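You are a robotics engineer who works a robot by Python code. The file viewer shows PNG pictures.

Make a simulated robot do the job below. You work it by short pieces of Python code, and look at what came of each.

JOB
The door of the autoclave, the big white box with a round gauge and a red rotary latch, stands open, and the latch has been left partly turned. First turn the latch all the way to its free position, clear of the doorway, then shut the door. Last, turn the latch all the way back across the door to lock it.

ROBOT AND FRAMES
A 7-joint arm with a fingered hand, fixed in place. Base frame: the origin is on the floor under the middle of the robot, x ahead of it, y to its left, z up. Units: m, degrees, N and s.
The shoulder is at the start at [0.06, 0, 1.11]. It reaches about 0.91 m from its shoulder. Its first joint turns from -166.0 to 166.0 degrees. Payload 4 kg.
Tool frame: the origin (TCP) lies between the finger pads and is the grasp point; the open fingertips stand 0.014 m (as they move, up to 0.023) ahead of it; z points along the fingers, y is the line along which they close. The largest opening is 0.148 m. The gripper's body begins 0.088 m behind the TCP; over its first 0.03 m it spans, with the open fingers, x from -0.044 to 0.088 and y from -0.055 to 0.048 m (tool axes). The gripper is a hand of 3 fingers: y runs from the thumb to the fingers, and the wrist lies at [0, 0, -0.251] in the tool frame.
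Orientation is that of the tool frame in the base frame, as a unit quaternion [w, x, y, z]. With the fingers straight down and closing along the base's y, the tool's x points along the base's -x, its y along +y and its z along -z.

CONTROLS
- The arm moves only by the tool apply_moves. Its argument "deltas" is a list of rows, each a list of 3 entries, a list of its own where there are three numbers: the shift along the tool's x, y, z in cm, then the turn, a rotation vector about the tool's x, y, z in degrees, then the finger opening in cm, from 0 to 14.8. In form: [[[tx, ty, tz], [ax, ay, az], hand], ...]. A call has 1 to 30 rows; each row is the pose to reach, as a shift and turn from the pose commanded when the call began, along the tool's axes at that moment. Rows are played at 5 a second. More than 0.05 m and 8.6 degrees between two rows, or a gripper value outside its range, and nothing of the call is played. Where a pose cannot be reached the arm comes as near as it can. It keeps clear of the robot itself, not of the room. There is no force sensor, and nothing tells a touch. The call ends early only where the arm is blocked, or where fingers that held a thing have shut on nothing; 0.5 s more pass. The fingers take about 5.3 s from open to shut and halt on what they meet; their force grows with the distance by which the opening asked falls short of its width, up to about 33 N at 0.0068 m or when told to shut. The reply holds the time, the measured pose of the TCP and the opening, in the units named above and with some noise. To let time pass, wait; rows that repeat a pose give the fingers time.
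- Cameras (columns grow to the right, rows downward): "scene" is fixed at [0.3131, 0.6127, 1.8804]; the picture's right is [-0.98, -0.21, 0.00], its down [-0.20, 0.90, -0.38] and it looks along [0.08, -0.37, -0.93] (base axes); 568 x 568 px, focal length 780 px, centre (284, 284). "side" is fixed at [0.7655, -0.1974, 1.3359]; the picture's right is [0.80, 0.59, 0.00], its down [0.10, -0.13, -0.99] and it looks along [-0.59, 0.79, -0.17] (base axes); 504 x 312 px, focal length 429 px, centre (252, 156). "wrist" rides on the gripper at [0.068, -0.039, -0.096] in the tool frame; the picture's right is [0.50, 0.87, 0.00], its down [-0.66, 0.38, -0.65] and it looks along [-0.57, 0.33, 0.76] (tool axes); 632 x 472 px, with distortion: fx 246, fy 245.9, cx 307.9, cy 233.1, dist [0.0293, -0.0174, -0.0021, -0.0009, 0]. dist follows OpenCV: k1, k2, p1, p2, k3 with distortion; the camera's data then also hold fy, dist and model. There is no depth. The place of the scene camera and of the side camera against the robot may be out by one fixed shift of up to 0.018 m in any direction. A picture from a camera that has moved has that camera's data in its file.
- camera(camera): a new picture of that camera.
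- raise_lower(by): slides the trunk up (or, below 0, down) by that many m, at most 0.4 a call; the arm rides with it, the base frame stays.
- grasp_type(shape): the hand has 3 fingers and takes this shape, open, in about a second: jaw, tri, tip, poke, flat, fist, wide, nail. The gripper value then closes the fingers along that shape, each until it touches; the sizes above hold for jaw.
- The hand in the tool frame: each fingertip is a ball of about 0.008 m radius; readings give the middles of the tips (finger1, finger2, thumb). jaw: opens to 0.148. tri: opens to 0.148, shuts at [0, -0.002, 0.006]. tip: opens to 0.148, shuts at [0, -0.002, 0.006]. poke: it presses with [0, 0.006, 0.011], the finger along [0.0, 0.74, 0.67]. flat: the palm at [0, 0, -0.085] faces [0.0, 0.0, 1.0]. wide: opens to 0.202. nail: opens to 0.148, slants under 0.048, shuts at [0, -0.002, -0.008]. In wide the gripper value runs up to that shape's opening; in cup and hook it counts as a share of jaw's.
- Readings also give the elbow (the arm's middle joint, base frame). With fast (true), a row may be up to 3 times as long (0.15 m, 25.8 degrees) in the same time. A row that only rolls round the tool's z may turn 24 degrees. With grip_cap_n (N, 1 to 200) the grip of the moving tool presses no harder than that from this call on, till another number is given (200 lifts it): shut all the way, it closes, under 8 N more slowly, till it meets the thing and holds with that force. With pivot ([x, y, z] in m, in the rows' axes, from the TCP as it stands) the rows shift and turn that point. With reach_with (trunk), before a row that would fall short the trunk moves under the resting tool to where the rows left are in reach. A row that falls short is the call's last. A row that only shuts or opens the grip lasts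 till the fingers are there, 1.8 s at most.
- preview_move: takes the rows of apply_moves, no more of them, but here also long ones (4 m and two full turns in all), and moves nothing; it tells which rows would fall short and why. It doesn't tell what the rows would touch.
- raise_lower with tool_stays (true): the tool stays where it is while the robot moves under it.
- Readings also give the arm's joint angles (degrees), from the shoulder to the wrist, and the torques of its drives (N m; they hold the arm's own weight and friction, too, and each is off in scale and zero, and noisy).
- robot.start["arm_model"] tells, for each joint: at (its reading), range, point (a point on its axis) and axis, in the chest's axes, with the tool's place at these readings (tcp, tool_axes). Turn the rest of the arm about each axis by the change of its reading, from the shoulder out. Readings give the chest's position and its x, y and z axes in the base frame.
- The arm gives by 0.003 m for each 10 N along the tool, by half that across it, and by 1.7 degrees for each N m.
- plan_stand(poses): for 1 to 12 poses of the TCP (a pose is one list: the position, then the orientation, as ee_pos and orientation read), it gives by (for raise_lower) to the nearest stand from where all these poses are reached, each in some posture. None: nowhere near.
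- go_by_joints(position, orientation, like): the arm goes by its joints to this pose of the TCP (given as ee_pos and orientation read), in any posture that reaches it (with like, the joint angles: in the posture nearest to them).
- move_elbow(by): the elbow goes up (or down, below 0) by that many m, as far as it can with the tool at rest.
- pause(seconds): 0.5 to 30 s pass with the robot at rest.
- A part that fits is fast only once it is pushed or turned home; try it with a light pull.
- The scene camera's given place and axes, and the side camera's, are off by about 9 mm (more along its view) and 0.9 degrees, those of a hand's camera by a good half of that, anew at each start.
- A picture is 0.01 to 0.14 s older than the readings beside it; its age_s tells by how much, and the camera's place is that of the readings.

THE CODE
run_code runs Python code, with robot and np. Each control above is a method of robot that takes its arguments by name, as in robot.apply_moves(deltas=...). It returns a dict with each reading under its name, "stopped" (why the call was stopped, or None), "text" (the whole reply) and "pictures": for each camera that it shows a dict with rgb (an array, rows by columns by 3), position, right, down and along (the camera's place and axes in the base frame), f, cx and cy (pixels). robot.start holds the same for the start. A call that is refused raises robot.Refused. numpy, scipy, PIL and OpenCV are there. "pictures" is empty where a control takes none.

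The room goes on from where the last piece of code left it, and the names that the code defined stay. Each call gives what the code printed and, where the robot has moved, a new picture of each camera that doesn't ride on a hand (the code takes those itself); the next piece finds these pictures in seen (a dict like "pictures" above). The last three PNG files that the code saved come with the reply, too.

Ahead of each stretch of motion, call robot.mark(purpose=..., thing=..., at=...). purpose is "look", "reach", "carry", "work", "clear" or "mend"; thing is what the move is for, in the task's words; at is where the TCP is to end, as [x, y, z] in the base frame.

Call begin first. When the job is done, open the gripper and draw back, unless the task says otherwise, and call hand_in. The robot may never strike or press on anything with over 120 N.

Request:
begin()

```text
The code runs in /workdir/runs/start0.
t: 0.0
ee_pos: [0.2035, 0.3449, 1.3526]
orientation: [-0.001, 0.0, 1.0, 0.0]
opening: 0.148
shape: jaw
fingertips: [[0.0712, 0.041, 0.0058], [-0.0712, 0.0406, 0.0061], [-0.0001, -0.0823, 0.0062]]
joint angles: [-54.2, 10.5, 17.7, 55.1, -3.5, 114.8, -19.8]
joint torques: [-0.69, -9.14, -0.42, -4.72, 0.01, -0.11, -0.04]
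elbow: [0.1093, 0.0869, 1.4362]
trunk travel left (down, up): [-0.545, 0.045]
chest position: [-0.0003, -0.0001, 1.1098]
chest axes: [[1.0, 0.0, 0.0], [0.0, 1.0, -0.0001], [0.0, 0.0001, 1.0]]
at 0 s; pictures: scene, side
```

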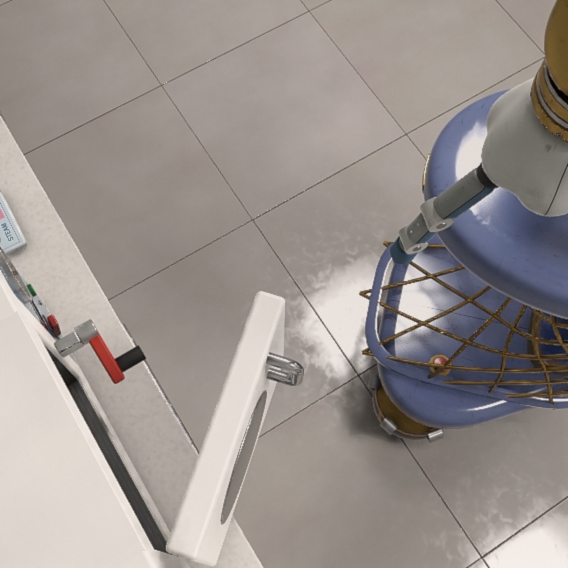

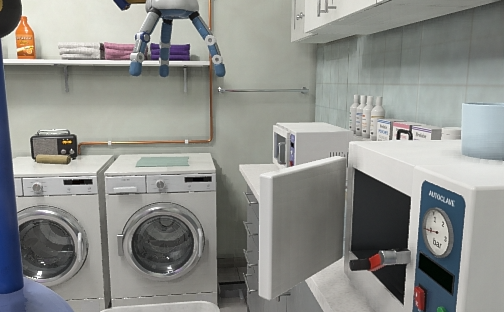

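```python
from PIL import Image
import json
print(robot.start.keys())
print(robot.start['arm_model'])
P=robot.start['pictures']
for k,v in P.items():
    print(k,{a:b for a,b in v.items() if a!='rgb'})
def up(rgb,box,s,name):
    im=Image.fromarray(rgb).crop(box); im=im.resize((im.width*s,im.height*s),Image.BICUBIC); im.save(name)
up(P['scene']['rgb'],(0,240,200,440),5,'a.png')
up(P['side']['rgb'],(240,120,504,312),4,'b.png')
r=robot.camera(camera='wrist')
w=r['pictures']['wrist']
print({a:b for a,b in w.items() if a!='rgb'})
Image.fromarray(w['rgb']).save('w.png')
```

```text
dict_keys(['stopped', 'text', 't', 'ee_pos', 'orientation', 'opening', 'shape', 'fingertips', 'joint angles', 'joint torques', 'elbow', 'trunk travel left (down, up)', 'chest position', 'chest axes', 'pictures', 'arm_model'])
{'at': [-54.2, 10.51, 17.73, 55.09, -3.48, 114.84, -19.77], 'range': [[-164.0, 164.0], [-84.0, 118.0], [-147.0, 147.0], [2.0, 147.0], [-164.0, 164.0], [-115.0, 115.0], [-172.0, 172.0]], 'point': [[0.06, -0.0001, -0.1617], [0.06, -0.0002, 0.0002], [0.0708, 0.0148, 0.0995], [0.1069, 0.0838, 0.3248], [0.1357, 0.157, 0.4014], [0.2034, 0.3447, 0.4938], [0.2033, 0.3448, 0.4238]], 'axis': [[0.0, 0.0001, -1.0], [-0.8111, 0.585, 0.0001], [0.1068, 0.1479, 0.9832], [-0.9477, 0.3143, 0.0556], [0.3078, 0.8536, 0.4203], [-0.9408, 0.3389, 0.0005], [-0.0004, 0.0005, -1.0]], 'slides': [False, False, False, False, False, False, False], 'tcp': [0.2033, 0.3448, 0.2431], 'tool_axes': [[-1.0, 0.0007, 0.0004], [0.0007, 1.0, 0.0005], [-0.0004, 0.0005, -1.0]]}
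scene {'position': array([0.3131, 0.6127, 1.8804]), 'right': array([-0.9772, -0.2123,  0.    ]), 'down': array([-0.1964,  0.9042, -0.3792]), 'along': array([ 0.0805, -0.3706, -0.9253]), 'f': 780.3, 'cx': 284.0, 'cy': 284.0, 'age_s': 0.031}
wrist {'position': array([0.1349, 0.3067, 1.4505]), 'right': array([-4.995e-01,  8.664e-01,  3.000e-04]), 'down': array([0.6558, 0.3779, 0.6536]), 'along': array([ 0.5661,  0.3267, -0.7569]), 'f': 246.0, 'cx': 307.9, 'cy': 233.1, 'fy': 245.9, 'dist': array([ 0.0293, -0.0174, -0.0021, -0.0009,  0.    ]), 'model': 'radial', 'age_s': 0.024}
side {'position': array([ 0.7655, -0.1974,  1.3359]), 'right': array([0.8041, 0.5945, 0.    ]), 'down': array([ 0.0994, -0.1344, -0.9859]), 'along': array([-0.5861,  0.7928, -0.1671]), 'f': 428.6, 'cx': 252.0, 'cy': 156.0, 'age_s': 0.03}
{'position': array([0.1349, 0.3067, 1.4505]), 'right': array([-4.995e-01,  8.664e-01,  3.000e-04]), 'down': array([0.6558, 0.3779, 0.6536]), 'along': array([ 0.5661,  0.3267, -0.7569]), 'f': 246.0, 'cx': 307.9, 'cy': 233.1, 'fy': 245.9, 'dist': array([ 0.0293, -0.0174, -0.0021, -0.0009,  0.    ]), 'model': 'radial', 'age_s': 0.024}
at 0 s; pictures: a.png, b.png, w.png
```

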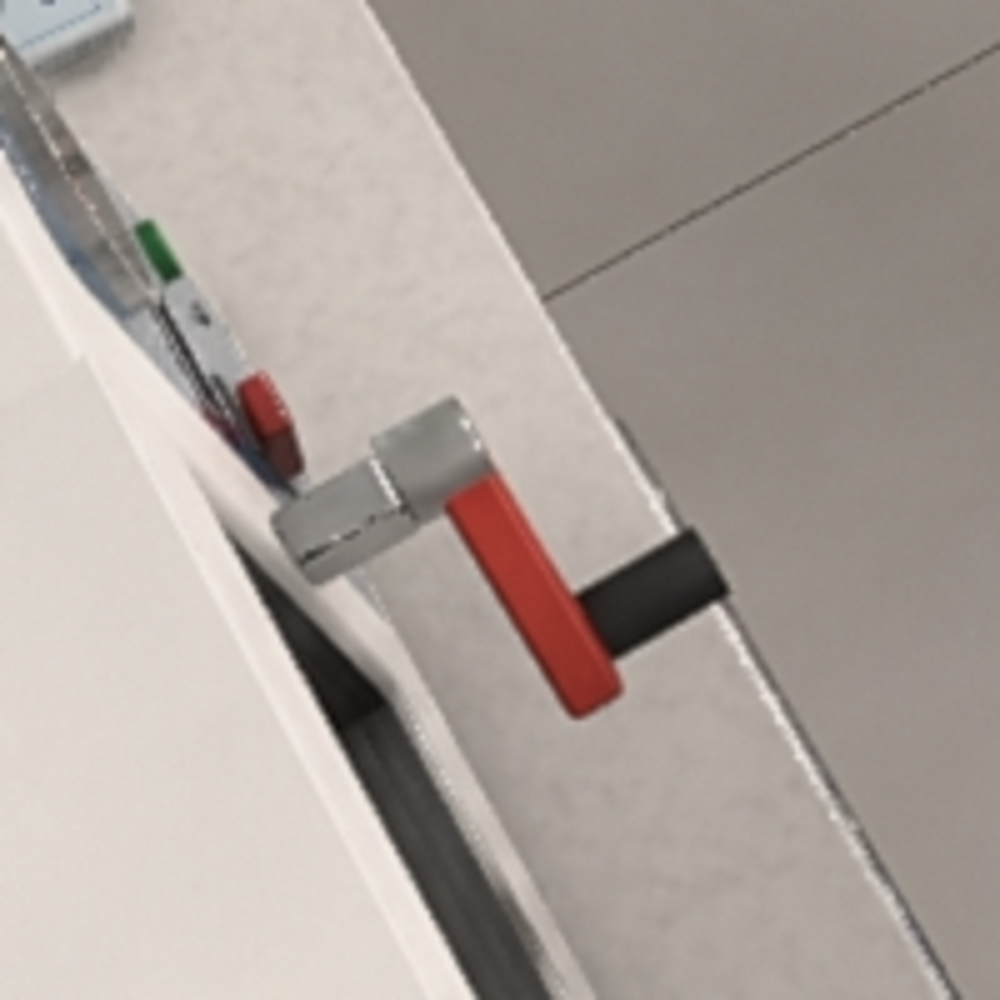

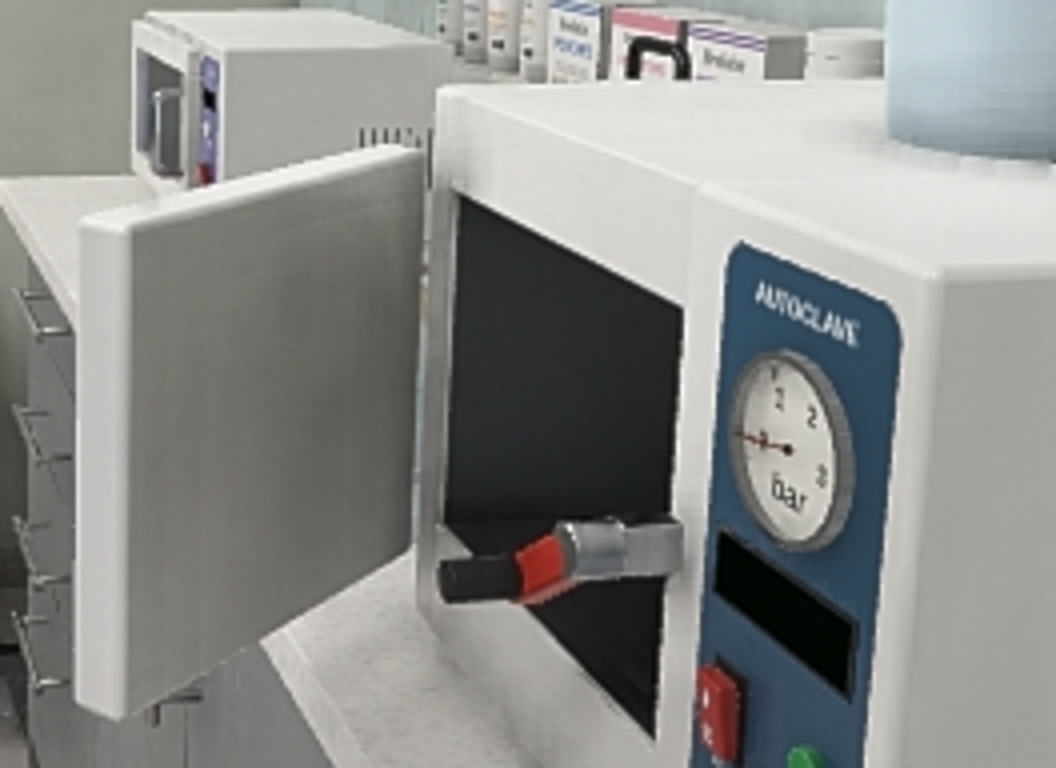

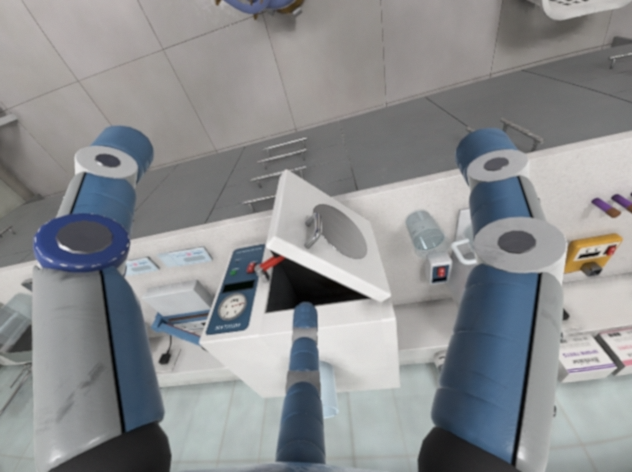

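```python
import cv2
from PIL import ImageDraw
W0=w
def upg(rgb,box,s,name,step=10):
    im=Image.fromarray(rgb).crop(box); im=im.resize((im.width*s,im.height*s),Image.BICUBIC)
    d=ImageDraw.Draw(im)
    for x in range((box[0]//step+1)*step,box[2],step):
        X=(x-box[0]+0.5)*s
        d.line([(X,0),(X,8)],fill=(255,255,0)); d.text((X+2,8),str(x),fill=(255,0,255))
    for y in range((box[1]//step+1)*step,box[3],step):
        Y=(y-box[1]+0.5)*s
        d.line([(0,Y),(8,Y)],fill=(255,255,0)); d.text((10,Y-4),str(y),fill=(255,0,255))
    im.save(name)
upg(W0['rgb'],(190,160,410,350),5,'a.png')
upg(P['side']['rgb'],(335,225,435,300),11,'b.png')
upg(P['scene']['rgb'],(130,280,320,568),4,'c.png')
```

```text
at 0 s; pictures: a.png, b.png, c.png
```

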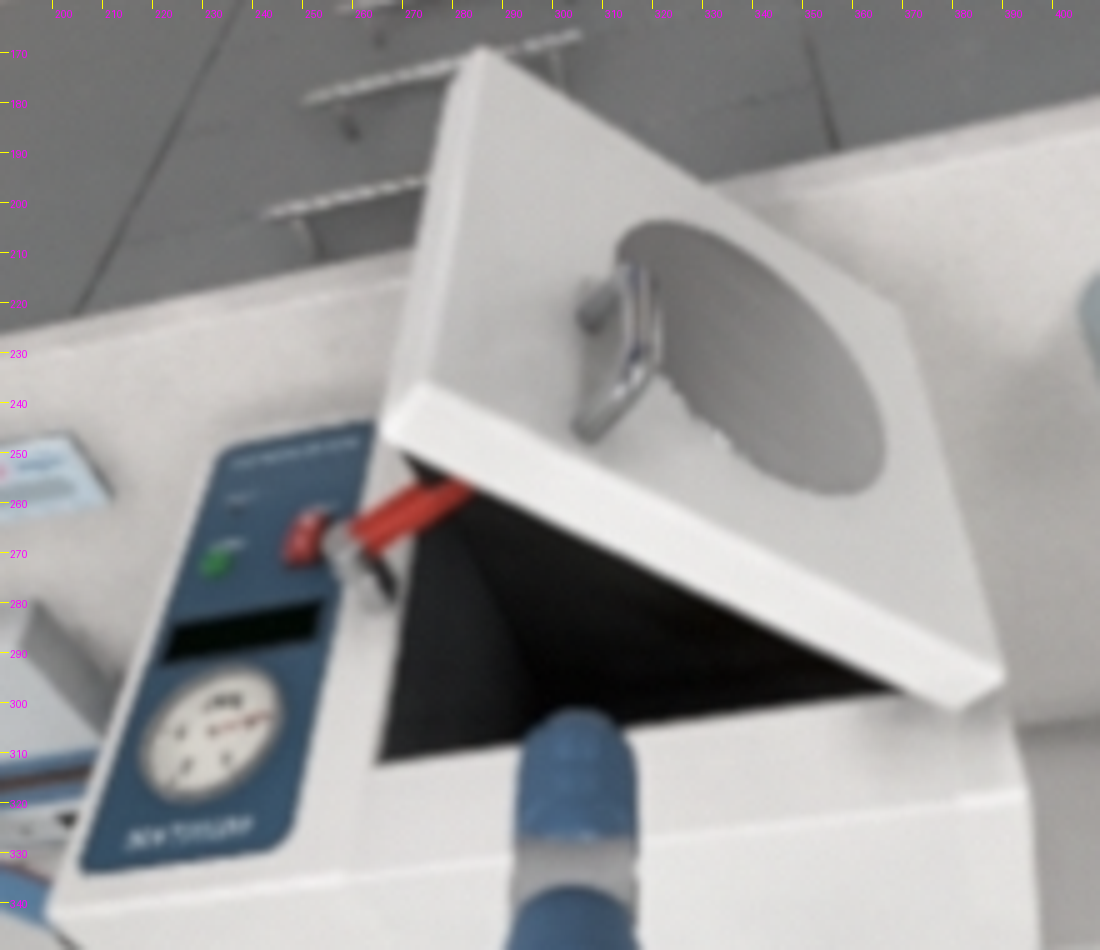

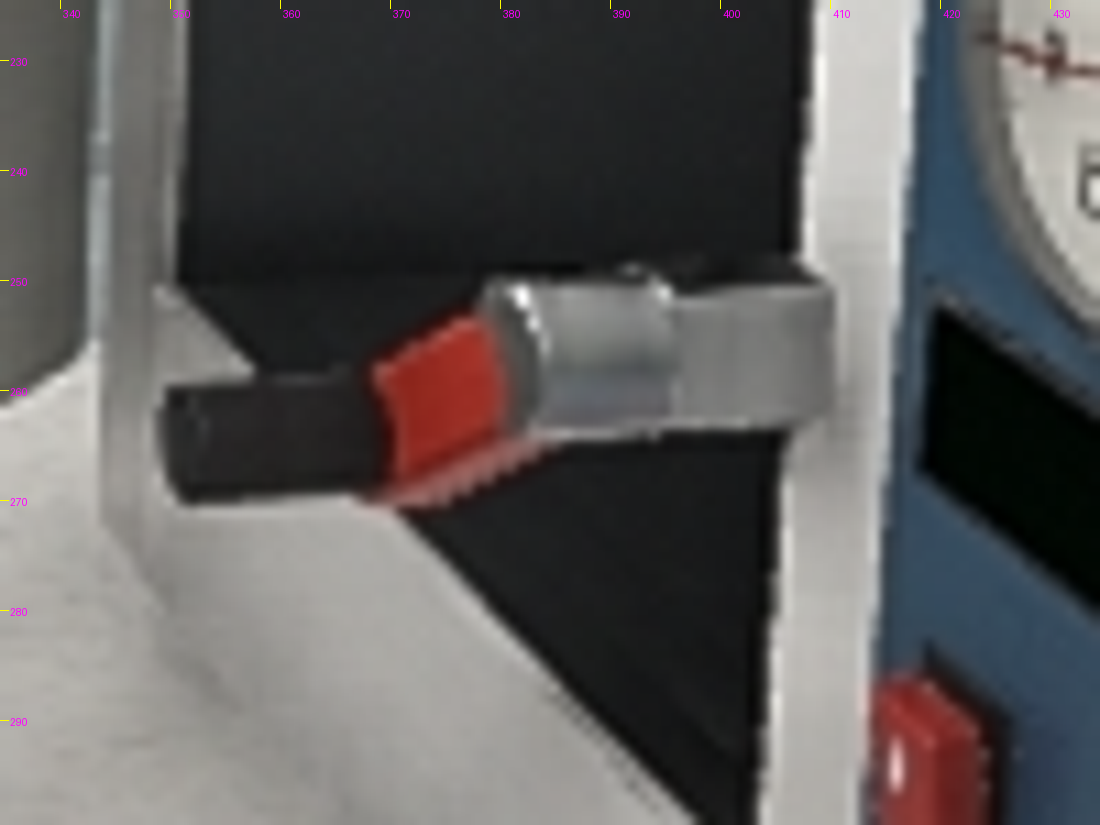

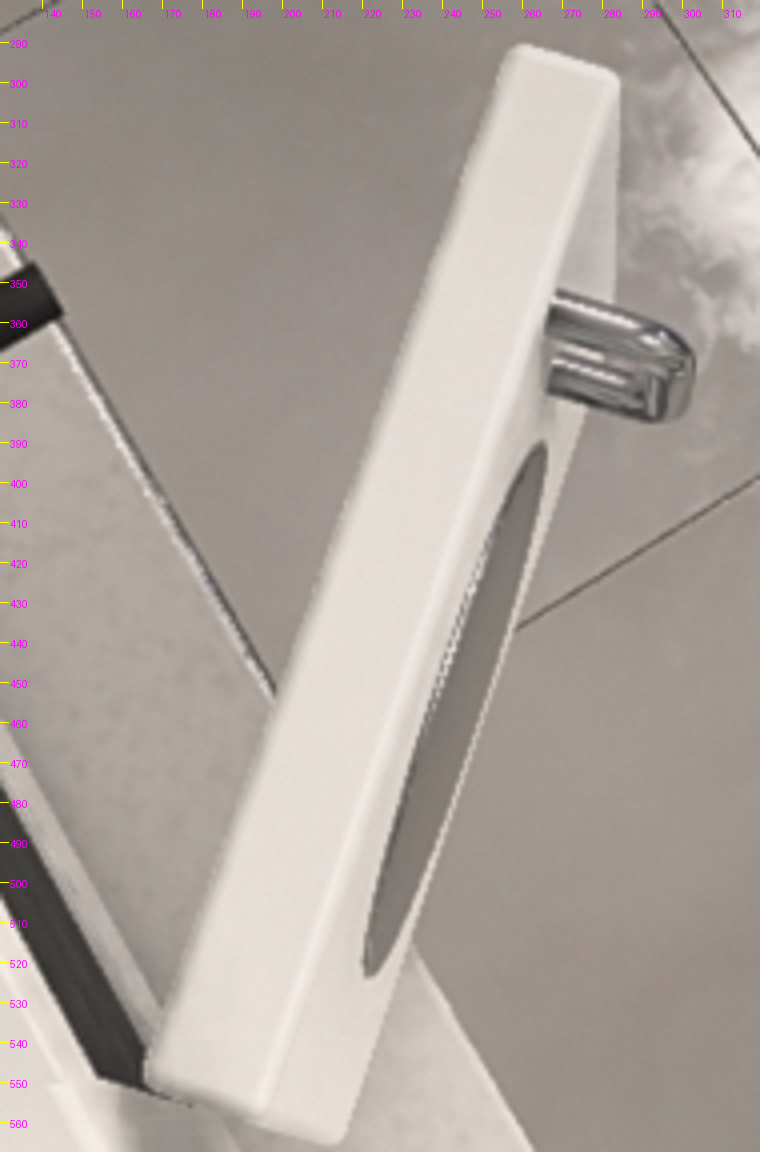

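```python
def ray(c,uv):
    u,v=uv
    if 'dist' in c:
        K=np.array([[c['f'],0,c['cx']],[0,c['fy'],c['cy']],[0,0,1]])
        x,y=cv2.undistortPoints(np.array([[[u,v]]],float),K,np.array(c['dist']))[0,0]
    else:
        x=(u-c['cx'])/c['f']; y=(v-c['cy'])/c['f']
    d=np.array(c['along'])+x*np.array(c['right'])+y*np.array(c['down'])
    return np.array(c['position']),d/np.linalg.norm(d)
def proj(c,p):
    q=np.array(p)-c['position']; x=q@c['right']; y=q@c['down']; z=q@c['along']
    if 'dist' in c:
        K=np.array([[c['f'],0,c['cx']],[0,c['fy'],c['cy']],[0,0,1]])
        return cv2.projectPoints(np.array([[x,y,z]]),np.zeros(3),np.zeros(3),K,np.array(c['dist']))[0][0,0]
    return np.array([c['cx']+c['f']*x/z,c['cy']+c['f']*y/z])
def tri(obs):
    A=np.zeros((3,3));b=np.zeros(3)
    for c,uv in obs:
        o,d=ray(c,uv); M=np.eye(3)-np.outer(d,d); A+=M;b+=M@o
    p=np.linalg.solve(A,b)
    return p,[np.round(proj(c,p)-np.array(uv),1) for c,uv in obs]
S=P['scene'];D=P['side']
np.set_printoptions(precision=4,suppress=True)
pts={
'knob_end':[(S,(141.5,352)),(D,(351,264.5))],
'hub_end':[(S,(94,326.5)),(D,(380.5,257)),(W0,(257,268))],
'post_base':[(S,(58,349.5)),(D,(408,256)),(W0,(265.5,279))],
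'door_top_free_out':[(S,(284,298)),(D,(259.5,175.5)),(W0,(274,236))],
'door_top_free_in':[(S,(258,290)),(D,(271.5,177)),(W0,(266,246.5))],
'door_top_hinge_in':[(S,(166,549)),(D,(345,157.5)),(W0,(381,301.5))],
'door_top_hinge_out':[(S,(194,558)),(D,(336,156)),(W0,(390,294.5))],
'door_bot_free_out':[(D,(259,295)),(W0,(286,169))],
'door_bot_hinge_out':[(S,(215,564)),(W0,(370,221))],
'open_top_r':[(D,(410.5,197)),(W0,(265,312))],
'body_top_l':[(D,(350,142)),(W0,(395,318))],
'body_top_r':[(D,(474,188)),(W0,(199,342))],
'gauge':[(D,(436.5,232)),(W0,(232,305.5))],
'green':[(S,(31,289.5)),(D,(441,310)),(W0,(233,271.5))],
}
T={}
for k,o in pts.items():
    p,e=tri(o);T[k]=p;print(k,p,e)
    if len(o)==3: print('     S-D',tri(o[:2])[0],'S-W',tri([o[0],o[2]])[0],'D-W',tri(o[1:])[0])
```

```text
knob_end [0.5187 0.3957 1.0606] [array([ 1.3, -0.3]), array([ 1. , -0.1])]
hub_end [0.5621 0.4019 1.086 ] [array([ 4. , 15.3]), array([ 1.4, -2.9]), array([-7.9,  0. ])]
     S-D [0.5683 0.3862 1.0886] S-W [0.5571 0.4035 1.0967] D-W [0.5576 0.4171 1.078 ]
post_base [0.5919 0.4346 1.0839] [array([ 4.2, 16. ]), array([ 0.9, -2.8]), array([-7.7,  0.3])]
     S-D [0.5981 0.4185 1.0868] S-W [0.5862 0.4356 1.0946] D-W [0.5881 0.451  1.0754]
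door_top_free_out [0.3643 0.3661 1.1908] [array([ 2.5, 16.3]), array([ 0. , -2.9]), array([-11.1,  -0.6])]
     S-D [0.3719 0.3515 1.1899] S-W [0.3597 0.3675 1.2034] D-W [0.3584 0.3791 1.1854]
door_top_free_in [0.3894 0.3643 1.1915] [array([ 2.8, 16.9]), array([ 0.1, -2.7]), array([-11.2,  -0.1])]
     S-D [0.3974 0.349  1.1911] S-W [0.385  0.3656 1.2026] D-W [0.3831 0.3778 1.186 ]
door_top_hinge_in [0.4094 0.6015 1.1928] [array([ 7.6, 13.9]), array([ 0.3, -2.3]), array([-7.9, -0.6])]
     S-D [0.4164 0.591  1.1905] S-W [0.4068 0.5998 1.2013] D-W [0.4042 0.6161 1.1883]
door_top_hinge_out [0.3865 0.6033 1.1922] [array([ 5.8, 13.5]), array([-0.7, -1.8]), array([-7.7, -0.1])]
     S-D [0.3934 0.5938 1.1906] S-W [0.3832 0.6009 1.2001] D-W [0.3821 0.6184 1.1876]
door_bot_free_out [0.3591 0.3814 0.9692] [array([ 2.8, -1.5]), array([-0.8, -2.6])]
door_bot_hinge_out [0.3797 0.5981 1.0035] [array([10.1, 10.6]), array([-6.1,  2.8])]
open_top_r [0.5824 0.4605 1.1651] [array([ 0.5, -0.7]), array([-0. , -0.7])]
body_top_l [0.403  0.6391 1.2167] [array([ 0.5, -0.8]), array([-0.2, -1.1])]
body_top_r [0.6819 0.3642 1.2118] [array([-0.1,  0.1]), array([-0. ,  0.1])]
gauge [0.6366 0.4006 1.1379] [array([ 0.8, -1. ]), array([-0. , -0.8])]
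green [0.6566 0.3663 1.0467] [array([ 4.7, 17.2]), array([ 0.8, -1.8]), array([-8.3,  1.6])]
     S-D [0.6623 0.349  1.0544] S-W [0.6529 0.3675 1.053 ] D-W [0.6529 0.3839 1.0357]
at 0 s; pictures: none, as the robot has not moved
```

```python
from scipy.spatial.transform import Rotation as Rot
def RQ(q): return Rot.from_quat([q[1],q[2],q[3],q[0]]).as_matrix()
st=robot.start
R0=RQ(st['orientation']);p0=np.array(st['ee_pos'])
tips=[p0+R0@np.array(t) for t in st['fingertips']]
for t in tips: print(t,proj(S,t),proj(D,t),proj(W0,t))
upg(S['rgb'],(370,170,500,290),8,'a.png')
upg(D['rgb'],(115,0,245,95),8,'b.png')
upg(W0['rgb'],(0,100,632,472),2,'c.png',step=50)
```

```text
[0.1323 0.3859 1.3469] [595.561  329.3486] [168.3158  77.5566] [477.0226 137.2441]
[0.2747 0.3855 1.3464] [400.343  290.2651] [224.4243  77.2527] [305.7592 304.5964]
[0.2036 0.2626 1.3464] [514.0673 166.5705] [141.571   76.7339] [132.4314 136.963 ]
at 0 s; pictures: a.png, b.png, c.png
```

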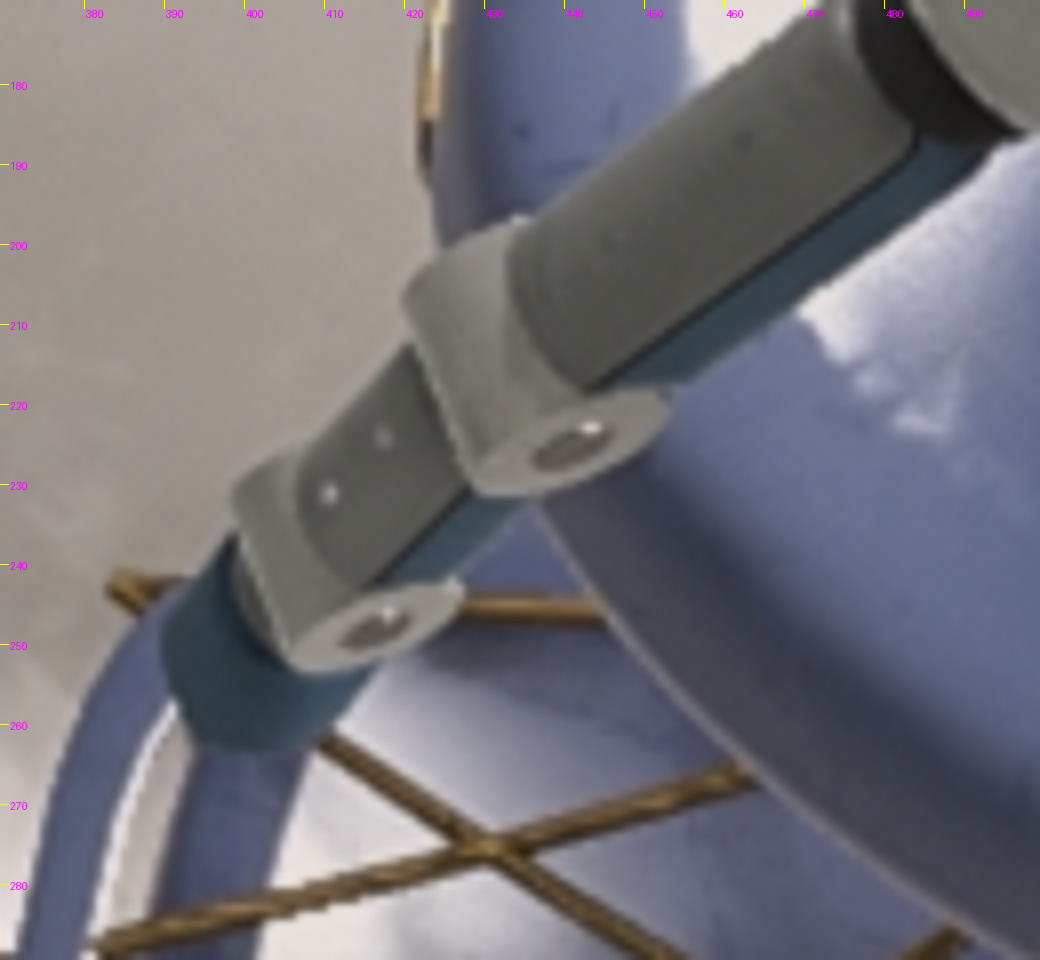

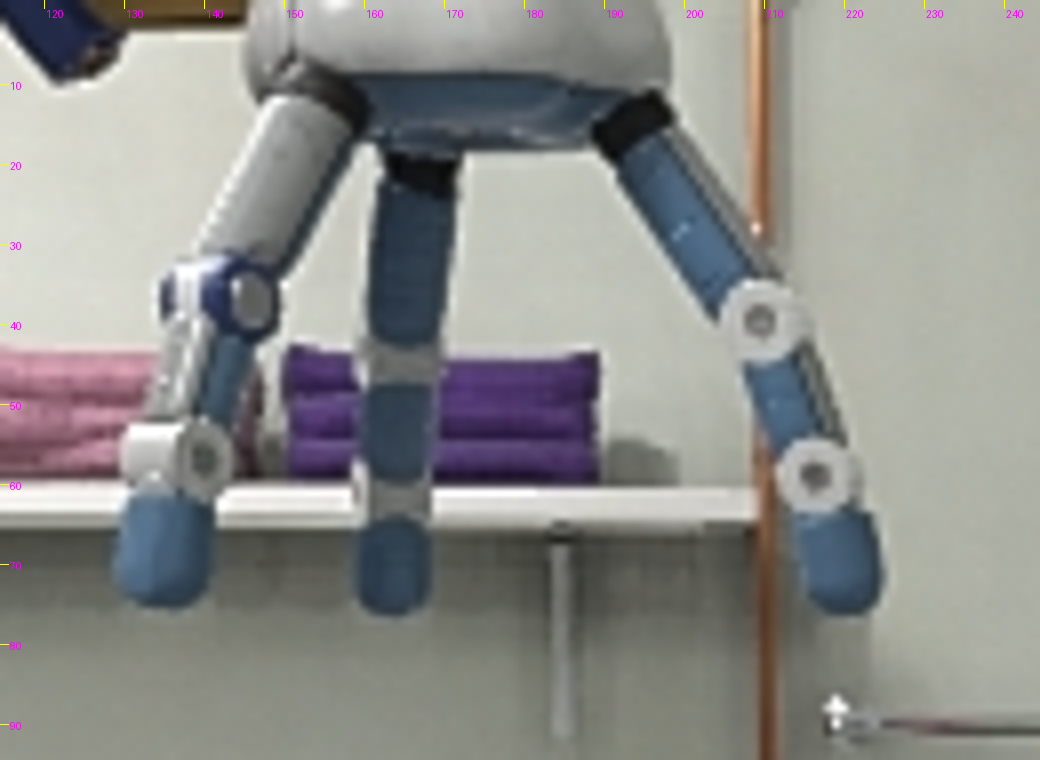

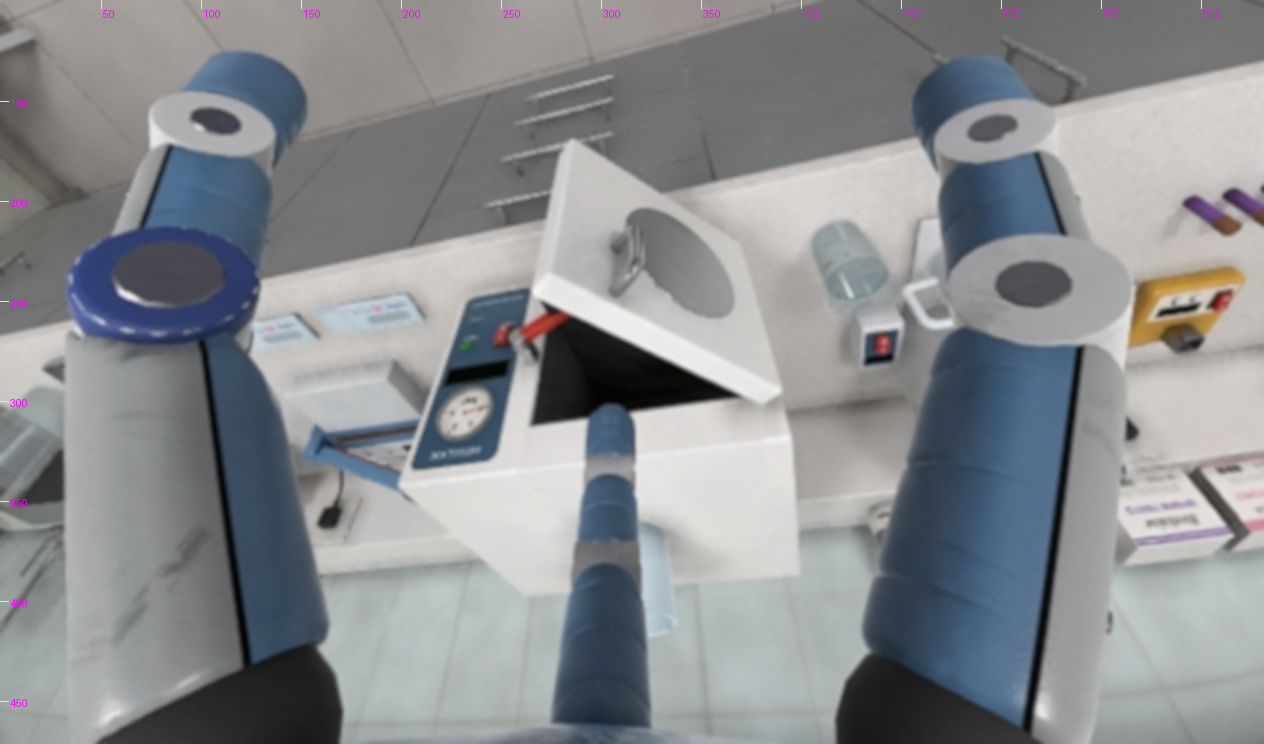

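```python
from scipy.optimize import least_squares
def corr(c,dp,dr):
    R=Rot.from_rotvec(dr).as_matrix(); n=dict(c)
    n['position']=np.array(c['position'])+dp
    for k in('right','down','along'): n[k]=R@np.array(c[k])
    return n
def corrW(c,dp,dr):
    M=np.array([c['right'],c['down'],c['along']]).T
    return corr(c,M@dp,M@dr)
def cam(c,x):
    if 'dist' in c: return corrW(c,x[15:18],x[18:21])
    if c['f']>700: return corr(c,x[0:3]+x[12:15],x[3:6])
    return corr(c,x[6:9]+x[12:15],x[9:12])
ctrl=[(D,tips[0],(163.5,71.7),1),(D,tips[1],(219.7,71.2),1),(D,tips[2],(135,70),1),(S,tips[1],(400.5,252.5),2),(W0,tips[1],(304.5,312),2.5),(W0,tips[0],(480,147),7),(W0,tips[2],(126,146),7)]
def BA(pts,ctrl,extra=None):
    keys=list(pts)
    x0=np.concatenate([np.zeros(21)]+[tri(pts[k])[0] for k in keys])
    def res(x):
        r=[x[0:3]/.007,x[3:6]/np.radians(.6),x[6:9]/.007,x[9:12]/np.radians(.6),x[12:15]/.009,x[15:18]/.0035,x[18:21]/np.radians(.35)]
        cc={}
        def C(c):
            if id(c) not in cc: cc[id(c)]=cam(c,x)
            return cc[id(c)]
        X={k:x[21+3*i:24+3*i] for i,k in enumerate(keys)}
        for k in keys:
            for c,uv in pts[k]: r.append((proj(C(c),X[k])-uv)/(1.5 if c['f']>700 else 0.9))
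        for c,p,uv,s in ctrl: r.append((proj(C(c),p)-uv)/s)
        if extra: r.append(extra(X))
        return np.concatenate(r)
    s=least_squares(res,x0,loss='soft_l1',x_scale=0.01)
    X={k:s.x[21+3*i:24+3*i] for i,k in enumerate(keys)}
    return s.x[:21],X,s
def extra(X):
    z=[X[k][2] for k in('door_top_free_out','door_top_free_in','door_top_hinge_in','door_top_hinge_out')]
    return np.concatenate([(np.array(z)-np.mean(z))/.001,(X['door_top_free_out']-X['door_bot_free_out'])[:2]/.0015,(X['door_top_hinge_out']-X['door_bot_hinge_out'])[:2]/.0015,[(X['door_bot_free_out'][2]-X['door_bot_hinge_out'][2])/.001,(X['body_top_l'][2]-X['body_top_r'][2])/.001,(X['hub_end'][2]-X['post_base'][2])/.001]])
xc,X,s=BA(pts,ctrl,extra)
print(s.cost);print(xc[0:3],np.degrees(xc[3:6]),xc[6:9],np.degrees(xc[9:12]),xc[12:15],xc[15:18],np.degrees(xc[18:21]))
for k in X: print(k,X[k],[np.round(proj(cam(c,xc),X[k])-uv,1) for c,uv in pts[k]])
for c,p,uv,_ in ctrl: print(proj(cam(c,xc),p)-uv)
```

```text
10.593974156706507
[-0.0006  0.0041 -0.0031] [1.2321 0.575  0.2496] [ 0.0001  0.0003 -0.0004] [ 0.0213 -0.3151 -0.2123] [-0.0008  0.0089 -0.0067] [ 0.0013 -0.0046  0.0023] [ 0.0759 -0.4571 -0.3496]
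knob_end [0.5115 0.4272 1.0419] [array([ 0.2, -0. ]), array([ 0.1, -0. ])]
hub_end [0.5622 0.4173 1.0705] [array([ 0.5, -0.5]), array([0.6, 0.2]), array([ 0.7, -0.7])]
post_base [0.5924 0.4501 1.07  ] [array([ 0.1, -0.6]), array([ 0.1, -0.6]), array([ 0.1, -0. ])]
door_top_free_out [0.3637 0.3801 1.1773] [array([-1.3,  0.3]), array([-0.2, -0.8]), array([ 0.1, -0.1])]
door_top_free_in [0.3889 0.378  1.1777] [array([-0.7,  0.7]), array([-0.3, -0.3]), array([-0.3, -0.2])]
door_top_hinge_in [0.4101 0.6206 1.178 ] [array([0.7, 0.3]), array([ 0.9, -0.1]), array([-0.4, -0.5])]
door_top_hinge_out [0.386  0.6224 1.1777] [array([-0. ,  0.1]), array([-0.6,  0.2]), array([0.2, 0. ])]
door_bot_free_out [0.364  0.3807 0.9625] [array([-0.3,  0. ]), array([-0.2, -0.1])]
door_bot_hinge_out [0.3852 0.6225 0.9625] [array([-0.2,  0.2]), array([-0.7,  0.3])]
open_top_r [0.5872 0.46   1.1586] [array([-0. ,  0.1]), array([0. , 0.1])]
body_top_l [0.4076 0.6438 1.2069] [array([0., 0.]), array([ 0. , -0.1])]
body_top_r [0.6855 0.3624 1.2069] [array([-0.1,  0.1]), array([-0. ,  0.4])]
gauge [0.6408 0.3988 1.1326] [array([ 0., -0.]), array([-0. , -0.1])]
green [0.6575 0.3817 1.033 ] [array([0.3, 0.3]), array([-0.2,  0.2]), array([-0.1,  1.3])]
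[-0.3105  0.2766]
[-0.0115  0.3059]
[0.3289 0.2226]
[ 0.2386 -1.0825]
[0.9856 0.1341]
[1.0227 0.5414]
[3.0386 0.0575]
at 0 s; pictures: none, as the robot has not moved
```

```python
Sc,Dc,Wc=cam(S,xc),cam(D,xc),cam(W0,xc)
u=X['body_top_r']-X['body_top_l'];u[2]=0;u/=np.linalg.norm(u)
ez=np.array([0,0,1.]);n=np.cross(u,ez)
H0=X['post_base'].copy()
def A(p): q=np.array(p)-H0; return np.array([q@u,q@n,q[2]])
def B(a): return H0+a[0]*u+a[1]*n+a[2]*ez
print(u,n)
for k in X: print(k,A(X[k]))
def onz(c,uv,z): o,d=ray(c,uv); return o+d*(z-o[2])/d[2]
def onplane(c,uv,p,nn): o,d=ray(c,uv); return o+d*((p-o)@nn)/(d@nn)
dd=X['door_top_free_out']-X['door_top_hinge_out'];dd[2]=0;L=np.linalg.norm(dd);dd/=L;dn=np.cross(dd,ez)
print('door',L,np.degrees(np.arctan2(dd[1],dd[0])),dn)
def Dr(p): q=p-X['door_top_free_out']; return np.array([q@dd,q@dn,p[2]])
for uv in[(307,245),(308,222)]: print('handle foot',Dr(onplane(Wc,uv,X['door_top_free_out'],dn)))
for o in [[(Sc,(296,378)),(Wc,(319,232))],[(Sc,(294,366)),(Wc,(317,214))]]:
    p,e=tri(o);print('handle',Dr(p),e)
pb=onplane(Dc,(344,272),X['body_top_l'],n);print('body bottom',pb)
for z in(0.90,0.92,0.935):
    print(z,[A(onz(Sc,uv,z)) for uv in[(0,115),(108,300),(262,567)]],[A(onz(Wc,uv,z)) for uv in[(190,226),(410,180)]],A(onz(Dc,(306,280),z)))
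```

```text
[ 0.7027 -0.7114  0.    ] [-0.7114 -0.7027  0.    ]
knob_end [-0.0405  0.0737 -0.0281]
hub_end [0.0021 0.0445 0.0005]
post_base [0. 0. 0.]
door_top_free_out [-0.1109  0.2119  0.1073]
door_top_free_in [-0.0917  0.1955  0.1076]
door_top_hinge_in [-0.2494  0.0099  0.1079]
door_top_hinge_out [-0.2676  0.0258  0.1077]
door_bot_free_out [-0.1112  0.2113 -0.1075]
door_bot_hinge_out [-0.2683  0.0263 -0.1076]
open_top_r [-0.0107 -0.0032  0.0885]
body_top_l [-0.2676 -0.0046  0.1369]
body_top_r [ 0.1279 -0.0046  0.1368]
gauge [0.0704 0.0016 0.0626]
green [ 0.0945  0.0018 -0.037 ]
door 0.24328706373282552 -95.25925866647052 [-0.9958  0.0917  0.    ]
handle foot [-0.0583  0.      1.1608]
handle foot [-0.0595 -0.      1.1005]
handle [-0.0622  0.0315  1.1546] [array([-1.7, -2.6]), array([ 1.8, -0.6])]
handle [-0.049   0.0312  1.123 ] [array([3.5, 4.9]), array([-3.3,  1.3])]
body bottom [0.4063 0.645  0.9188]
0.9 [array([ 0.4303,  0.0689, -0.17  ]), array([ 0.094 ,  0.0694, -0.17  ]), array([-0.2965,  0.0681, -0.17  ])] [array([ 0.2229,  0.0829, -0.17  ]), array([-0.3825,  0.0788, -0.17  ])] [-0.2808  0.0777 -0.17  ]
0.92 [array([ 0.4148,  0.0691, -0.15  ]), array([ 0.0854,  0.0695, -0.15  ]), array([-0.297 ,  0.0682, -0.15  ])] [array([ 0.2066,  0.0956, -0.15  ]), array([-0.3766,  0.0915, -0.15  ])] [-0.2409  0.0893 -0.15  ]
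0.935 [array([ 0.4032,  0.0692, -0.135 ]), array([ 0.079 ,  0.0696, -0.135 ]), array([-0.2974,  0.0684, -0.135 ])] [array([ 0.1944,  0.1051, -0.135 ]), array([-0.3722,  0.1011, -0.135 ])] [-0.2109  0.0979 -0.135 ]
at 0 s; pictures: none, as the robot has not moved
```

```python
from scipy.spatial.transform import Slerp
def QR(R): q=Rot.from_matrix(R).as_quat(); return [q[3],q[0],q[1],q[2]]
camdir=np.array([0.068,-0.039,0]);camdir/=np.linalg.norm(camdir)
def Rtool(camang,tilt=0,tiltdir=0):
    # tool z into the face; camera at camang seen from the front; wrist leaned by tilt toward tiltdir
    z=-n; a=np.radians(camang); c=np.cos(a)*u+np.sin(a)*ez
    M=np.array([c,np.cross(z,c),z]).T; N=np.array([camdir,np.cross([0,0,1],camdir),[0,0,1]]).T
    R=M@N.T
    t=np.cos(np.radians(tiltdir))*u+np.sin(np.radians(tiltdir))*ez
    return Rot.from_rotvec(np.cross(n,t)*np.radians(tilt)).as_matrix()@R
cmd={'p':p0.copy(),'R':RQ([0,0,1,0]),'g':0.148}
def rows(path):
    out=[]
    for p,R,g in path:
        out.append([list(map(float,cmd['R'].T@(p-cmd['p'])*100)),list(map(float,np.degrees(Rot.from_matrix(cmd['R'].T@R).as_rotvec()))),float(g*100)])
    return out
def steps(path):
    pp=[(cmd['p'],cmd['R'],0)]+list(path)
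    return max(np.linalg.norm(a[0]-b[0]) for a,b in zip(pp,pp[1:])),max(np.degrees(Rot.from_matrix(a[1].T@b[1]).magnitude()) for a,b in zip(pp,pp[1:]))
LOG=[]
def play(path,**kw):
    r=robot.apply_moves(deltas=rows(path),**kw)
    cmd['p'],cmd['R'],cmd['g']=path[-1]
    LOG.append((dict(cmd),r))
    print(r['text']); 
    e=np.array(r['ee_pos'])-cmd['p']
    print('stopped',r['stopped'],'err(u,n,z) mm',np.round([e@u*1e3,e@n*1e3,e[2]*1e3],1),'rot err',np.round(np.degrees(Rot.from_matrix(cmd['R'].T@RQ(r['orientation'])).as_rotvec()),2))
    return r
def bez(cp,t):
    cp=[np.array(c,float) for c in cp]
    while len(cp)>1: cp=[a*(1-t)+b*t for a,b in zip(cp,cp[1:])]
    return cp[0]
def ease(t): t=min(max(t,0),1); return t*t*(3-2*t)
def hand_spheres(g):
    r=g/2+0.008; f=g/0.148; sp=[]
    for a in(30,150,270):
        d=np.array([np.cos(np.radians(a)),np.sin(np.radians(a)),0])
        for rr,z,s in[(r,0.010,0.009),(r+0.016*(1-f),-0.012,0.012),(0.042+0.028*f,-0.045,0.014),(0.038+0.014*f,-0.065,0.012)]:
            sp.append((d*rr+[0,0,z],s))
    for z in(-0.11,-0.14,-0.17,-0.2,-0.25): sp.append((np.array([0,0,z]),0.05))
    sp.append((np.array([0.072,-0.041,-0.105]),0.025))
    return sp
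hinge=X['door_top_hinge_in'].copy()
def boxdist(q,lo,hi): return np.linalg.norm(np.maximum(np.maximum(lo-q,q-hi),0))
def door_clear(p,R,g):
    return min(boxdist(Dr(p+R@c),np.array([-L,-0.026,0.96]),np.array([0,0,1.18]))-s for c,s in hand_spheres(g))
R1=Rtool(275,16,15)
K1=B([-0.0405,0.060,-0.028])
pg=K1-R1[:,2]*0.010
pre=pg-R1[:,2]*0.055
print(K1,pg,pre,door_clear(pg,R1,0.045),door_clear(pre,R1,0.045))
sl=Slerp([0,1],Rot.from_matrix([cmd['R'],R1]))
N=26
cp=[cmd['p'],cmd['p']+[0.16,-0.04,-0.01],pre+[-0.02,-0.09,0.10],pre]
path=[(bez(cp,ease(i/N)),sl(ease(i/N)).as_matrix(),max(0.046,0.148-0.0052*i)) for i in range(1,N+1)]
print(steps(path))
for p,R,g in path: print(p,p-R[:,2]*0.251,round(door_clear(p,R,g),3))
print(robot.preview_move(deltas=rows(path))['text'])
def turn(p,R,ang,H):
    Q=Rot.from_rotvec(n*np.radians(ang)).as_matrix(); return H+Q@(p-H),Q@R
full=path[1::2]+[(pg,R1,0.046)]+[(*turn(pg,R1,a,H0),0.016) for a in range(10,71,10)]
print(robot.preview_move(deltas=rows(full))['text'])
```

```text
[0.5213 0.4368 1.042 ] [0.5163 0.4281 1.0428] [0.489  0.3805 1.0467] 0.034838431318524404 0.029504633435514967
(np.float64(0.027516139134305583), np.float64(5.26167723266536))
[0.2056 0.3444 1.3525] [0.2044 0.3433 1.6035] 0.177
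[0.2115 0.3429 1.3519] [0.2068 0.3385 1.6029] 0.176
[0.221  0.3406 1.3507] [0.2107 0.331  1.6014] 0.174
[0.2334 0.3376 1.3485] [0.2159 0.3208 1.5983] 0.17
[0.2484 0.3341 1.3447] [0.222  0.3085 1.593 ] 0.165
[0.2653 0.3303 1.339 ] [0.2289 0.2943 1.5848] 0.16
[0.2838 0.3264 1.3311] [0.2365 0.2787 1.5729] 0.152
[0.3032 0.3226 1.3206] [0.2445 0.262  1.557 ] 0.144
[0.3231 0.3193 1.3076] [0.2529 0.2449 1.5368] 0.135
[0.343  0.3165 1.2921] [0.2615 0.2277 1.5123] 0.113
[0.3625 0.3146 1.2743] [0.2703 0.2112 1.4836] 0.088
[0.3812 0.3137 1.2546] [0.2792 0.1957 1.4512] 0.064
[0.3987 0.314  1.2334] [0.2881 0.1817 1.4158] 0.046
[0.4149 0.3156 1.2113] [0.297  0.1697 1.3781] 0.034
[0.4295 0.3185 1.189 ] [0.3057 0.16   1.3391] 0.03
[0.4424 0.3227 1.1669] [0.3143 0.1527 1.2998] 0.033
[0.4535 0.3282 1.1457] [0.3225 0.1479 1.2612] 0.034
[0.4627 0.3346 1.1258] [0.3303 0.1455 1.2243] 0.035
[0.4703 0.3419 1.1078] [0.3375 0.1453 1.1898] 0.038
[0.4763 0.3496 1.0918] [0.3441 0.1469 1.1585] 0.038
[0.4808 0.3573 1.0781] [0.3499 0.1498 1.1311] 0.035
[0.4841 0.3646 1.0669] [0.3549 0.1534 1.1079] 0.032
[0.4864 0.371  1.0581] [0.3589 0.1571 1.0894] 0.031
[0.4879 0.3761 1.0518] [0.3618 0.1604 1.0758] 0.03
[0.4887 0.3794 1.048 ] [0.3637 0.1626 1.0675] 0.029
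[0.489  0.3805 1.0467] [0.3643 0.1634 1.0646] 0.029
every row is in reach
fingertips at the last pose, as now bent (base frame): [[0.431, 0.417, 1.0], [0.489, 0.394, 1.128], [0.555, 0.347, 1.011]]
would fall short: row 21 (row 21: joint 1, 7 at its end (1 is at the shoulder); short by 0.007 m and 12.0 degrees; another posture of the arm reaches the last pose; with reach_with the robot looks for a place from which the rows are in reach)
fingertips at the last pose, as now bent (base frame): [[0.556, 0.366, 0.947], [0.503, 0.456, 1.044], [0.608, 0.368, 1.079]]
at 0 s; pictures: scene, side
```

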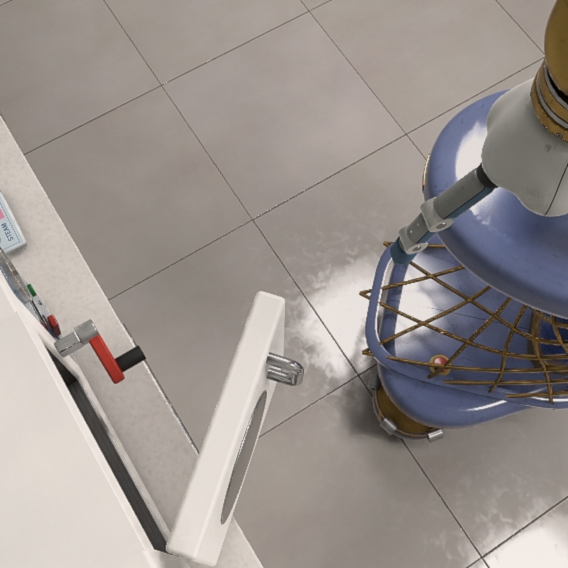

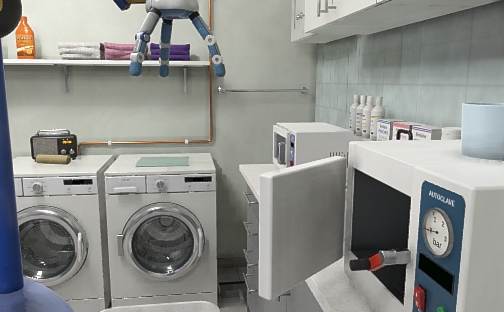

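```python
AM=st['arm_model'];q0=np.radians(AM['at']);ax=np.array(AM['axis']);ax/=np.linalg.norm(ax,axis=1)[:,None];pt=np.array(AM['point']);rng=np.radians(AM['range'])
def fk(q,chest=1.1098):
    R=np.eye(3);t=np.array([0,0,chest]);axs=[];ps=[]
    for i in range(7):
        axs.append(R@ax[i]);ps.append(R@pt[i]+t)
        Q=Rot.from_rotvec(ax[i]*(q[i]-q0[i])).as_matrix()
        t=t+R@(pt[i]-Q@pt[i]);R=R@Q
    p=R@np.array(AM['tcp'])+t;Rt=R@np.array(AM['tool_axes']).T
    J=np.array([np.concatenate([np.cross(a,p-o),a]) for a,o in zip(axs,ps)]).T
    return p,Rt,J,ps
def iksim(path,q,chest=1.1098,sub=4):
    q=np.array(q,float);out=[]
    for p,R,g in path:
        for it in range(60):
            pp,RR,J,ps=fk(q,chest)
            e=np.concatenate([p-pp,Rot.from_matrix(R@RR.T).as_rotvec()])
            if np.linalg.norm(e)<1e-4:break
            dq=J.T@np.linalg.solve(J@J.T+1e-4*np.eye(6),e)
            dq*=min(1,0.03/np.abs(dq).max());q=np.clip(q+dq,rng[:,0],rng[:,1])
        out.append((q.copy(),ps[3],np.linalg.norm(e)))
    return out
for q,e,err in iksim(full,q0): print(np.round(np.degrees(q)),e,round(err,4))
print(robot.preview_move(deltas=rows(full)).keys())
```

```text
[-53.   9.  17.  57.  -4. 113. -22.] [0.1049 0.0779 1.4363] 0.0
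[-51.   6.  16.  61.  -4. 107. -27.] [0.0978 0.0616 1.4407] 0.0
[-47.   2.  14.  70.  -4.  98. -34.] [0.084  0.0382 1.4455] 0.0
[-44.  -4.  10.  81.  -2.  84. -42.] [0.0649 0.0133 1.4483] 0.0
[-42.  -9.   6.  94.   1.  66. -52.] [ 0.0462 -0.0077  1.4482] 0.0
[-41. -12.   0. 107.   6.  46. -64.] [ 0.0363 -0.0208  1.4471] 0.0
[-47. -11.  -9. 119.  21.  25. -86.] [ 0.0453 -0.0244  1.4474] 0.0
[ -73.   -7.  -40.  129.   87.   14. -158.] [ 0.0793 -0.0168  1.4476] 0.0
[ -72.    6.  -45.  133.  128.   35. -172.] [0.103  0.0488 1.4422] 0.5047
[ -83.   31.  -64.  134.  139.   66. -172.] [0.1155 0.1791 1.3918] 0.4848
[ -90.   73.  -81.  133.  162.   95. -172.] [0.094  0.3237 1.2025] 0.0001
[ -89.   76.  -76.  131.  164.   97. -172.] [0.1033 0.3272 1.1847] 0.1157
[ -88.   76.  -74.  130.  164.   97. -172.] [0.1062 0.3276 1.1808] 0.1689
[ -87.   76.  -72.  120.  164.   88. -172.] [0.1098 0.3273 1.1799] 0.1689
[ -90.   84.  -79.  120.  164.   87. -172.] [0.0983 0.3349 1.1396] 0.1958
[ -91.   92.  -85.  121.  164.   87. -172.] [0.0907 0.3367 1.0971] 0.2202
[ -92.  100.  -90.  121.  164.   86. -172.] [0.0874 0.3325 1.0538] 0.2413
[ -91.  108.  -96.  121.  164.   84. -172.] [0.0888 0.3223 1.011 ] 0.2586
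[ -90.  116. -102.  122.  164.   83. -172.] [0.0948 0.3061 0.9699] 0.2715
[ -89.  118. -107.  122.  164.   81. -172.] [0.1013 0.3012 0.9615] 0.2622
[ -87.  118. -112.  122.  164.   80. -172.] [0.1097 0.3011 0.9638] 0.3159
dict_keys(['stopped', 'text', 'would fall short', 'fingertips at the last pose, as now bent (base frame)', 'pictures'])
at 0 s; pictures: scene, side
```

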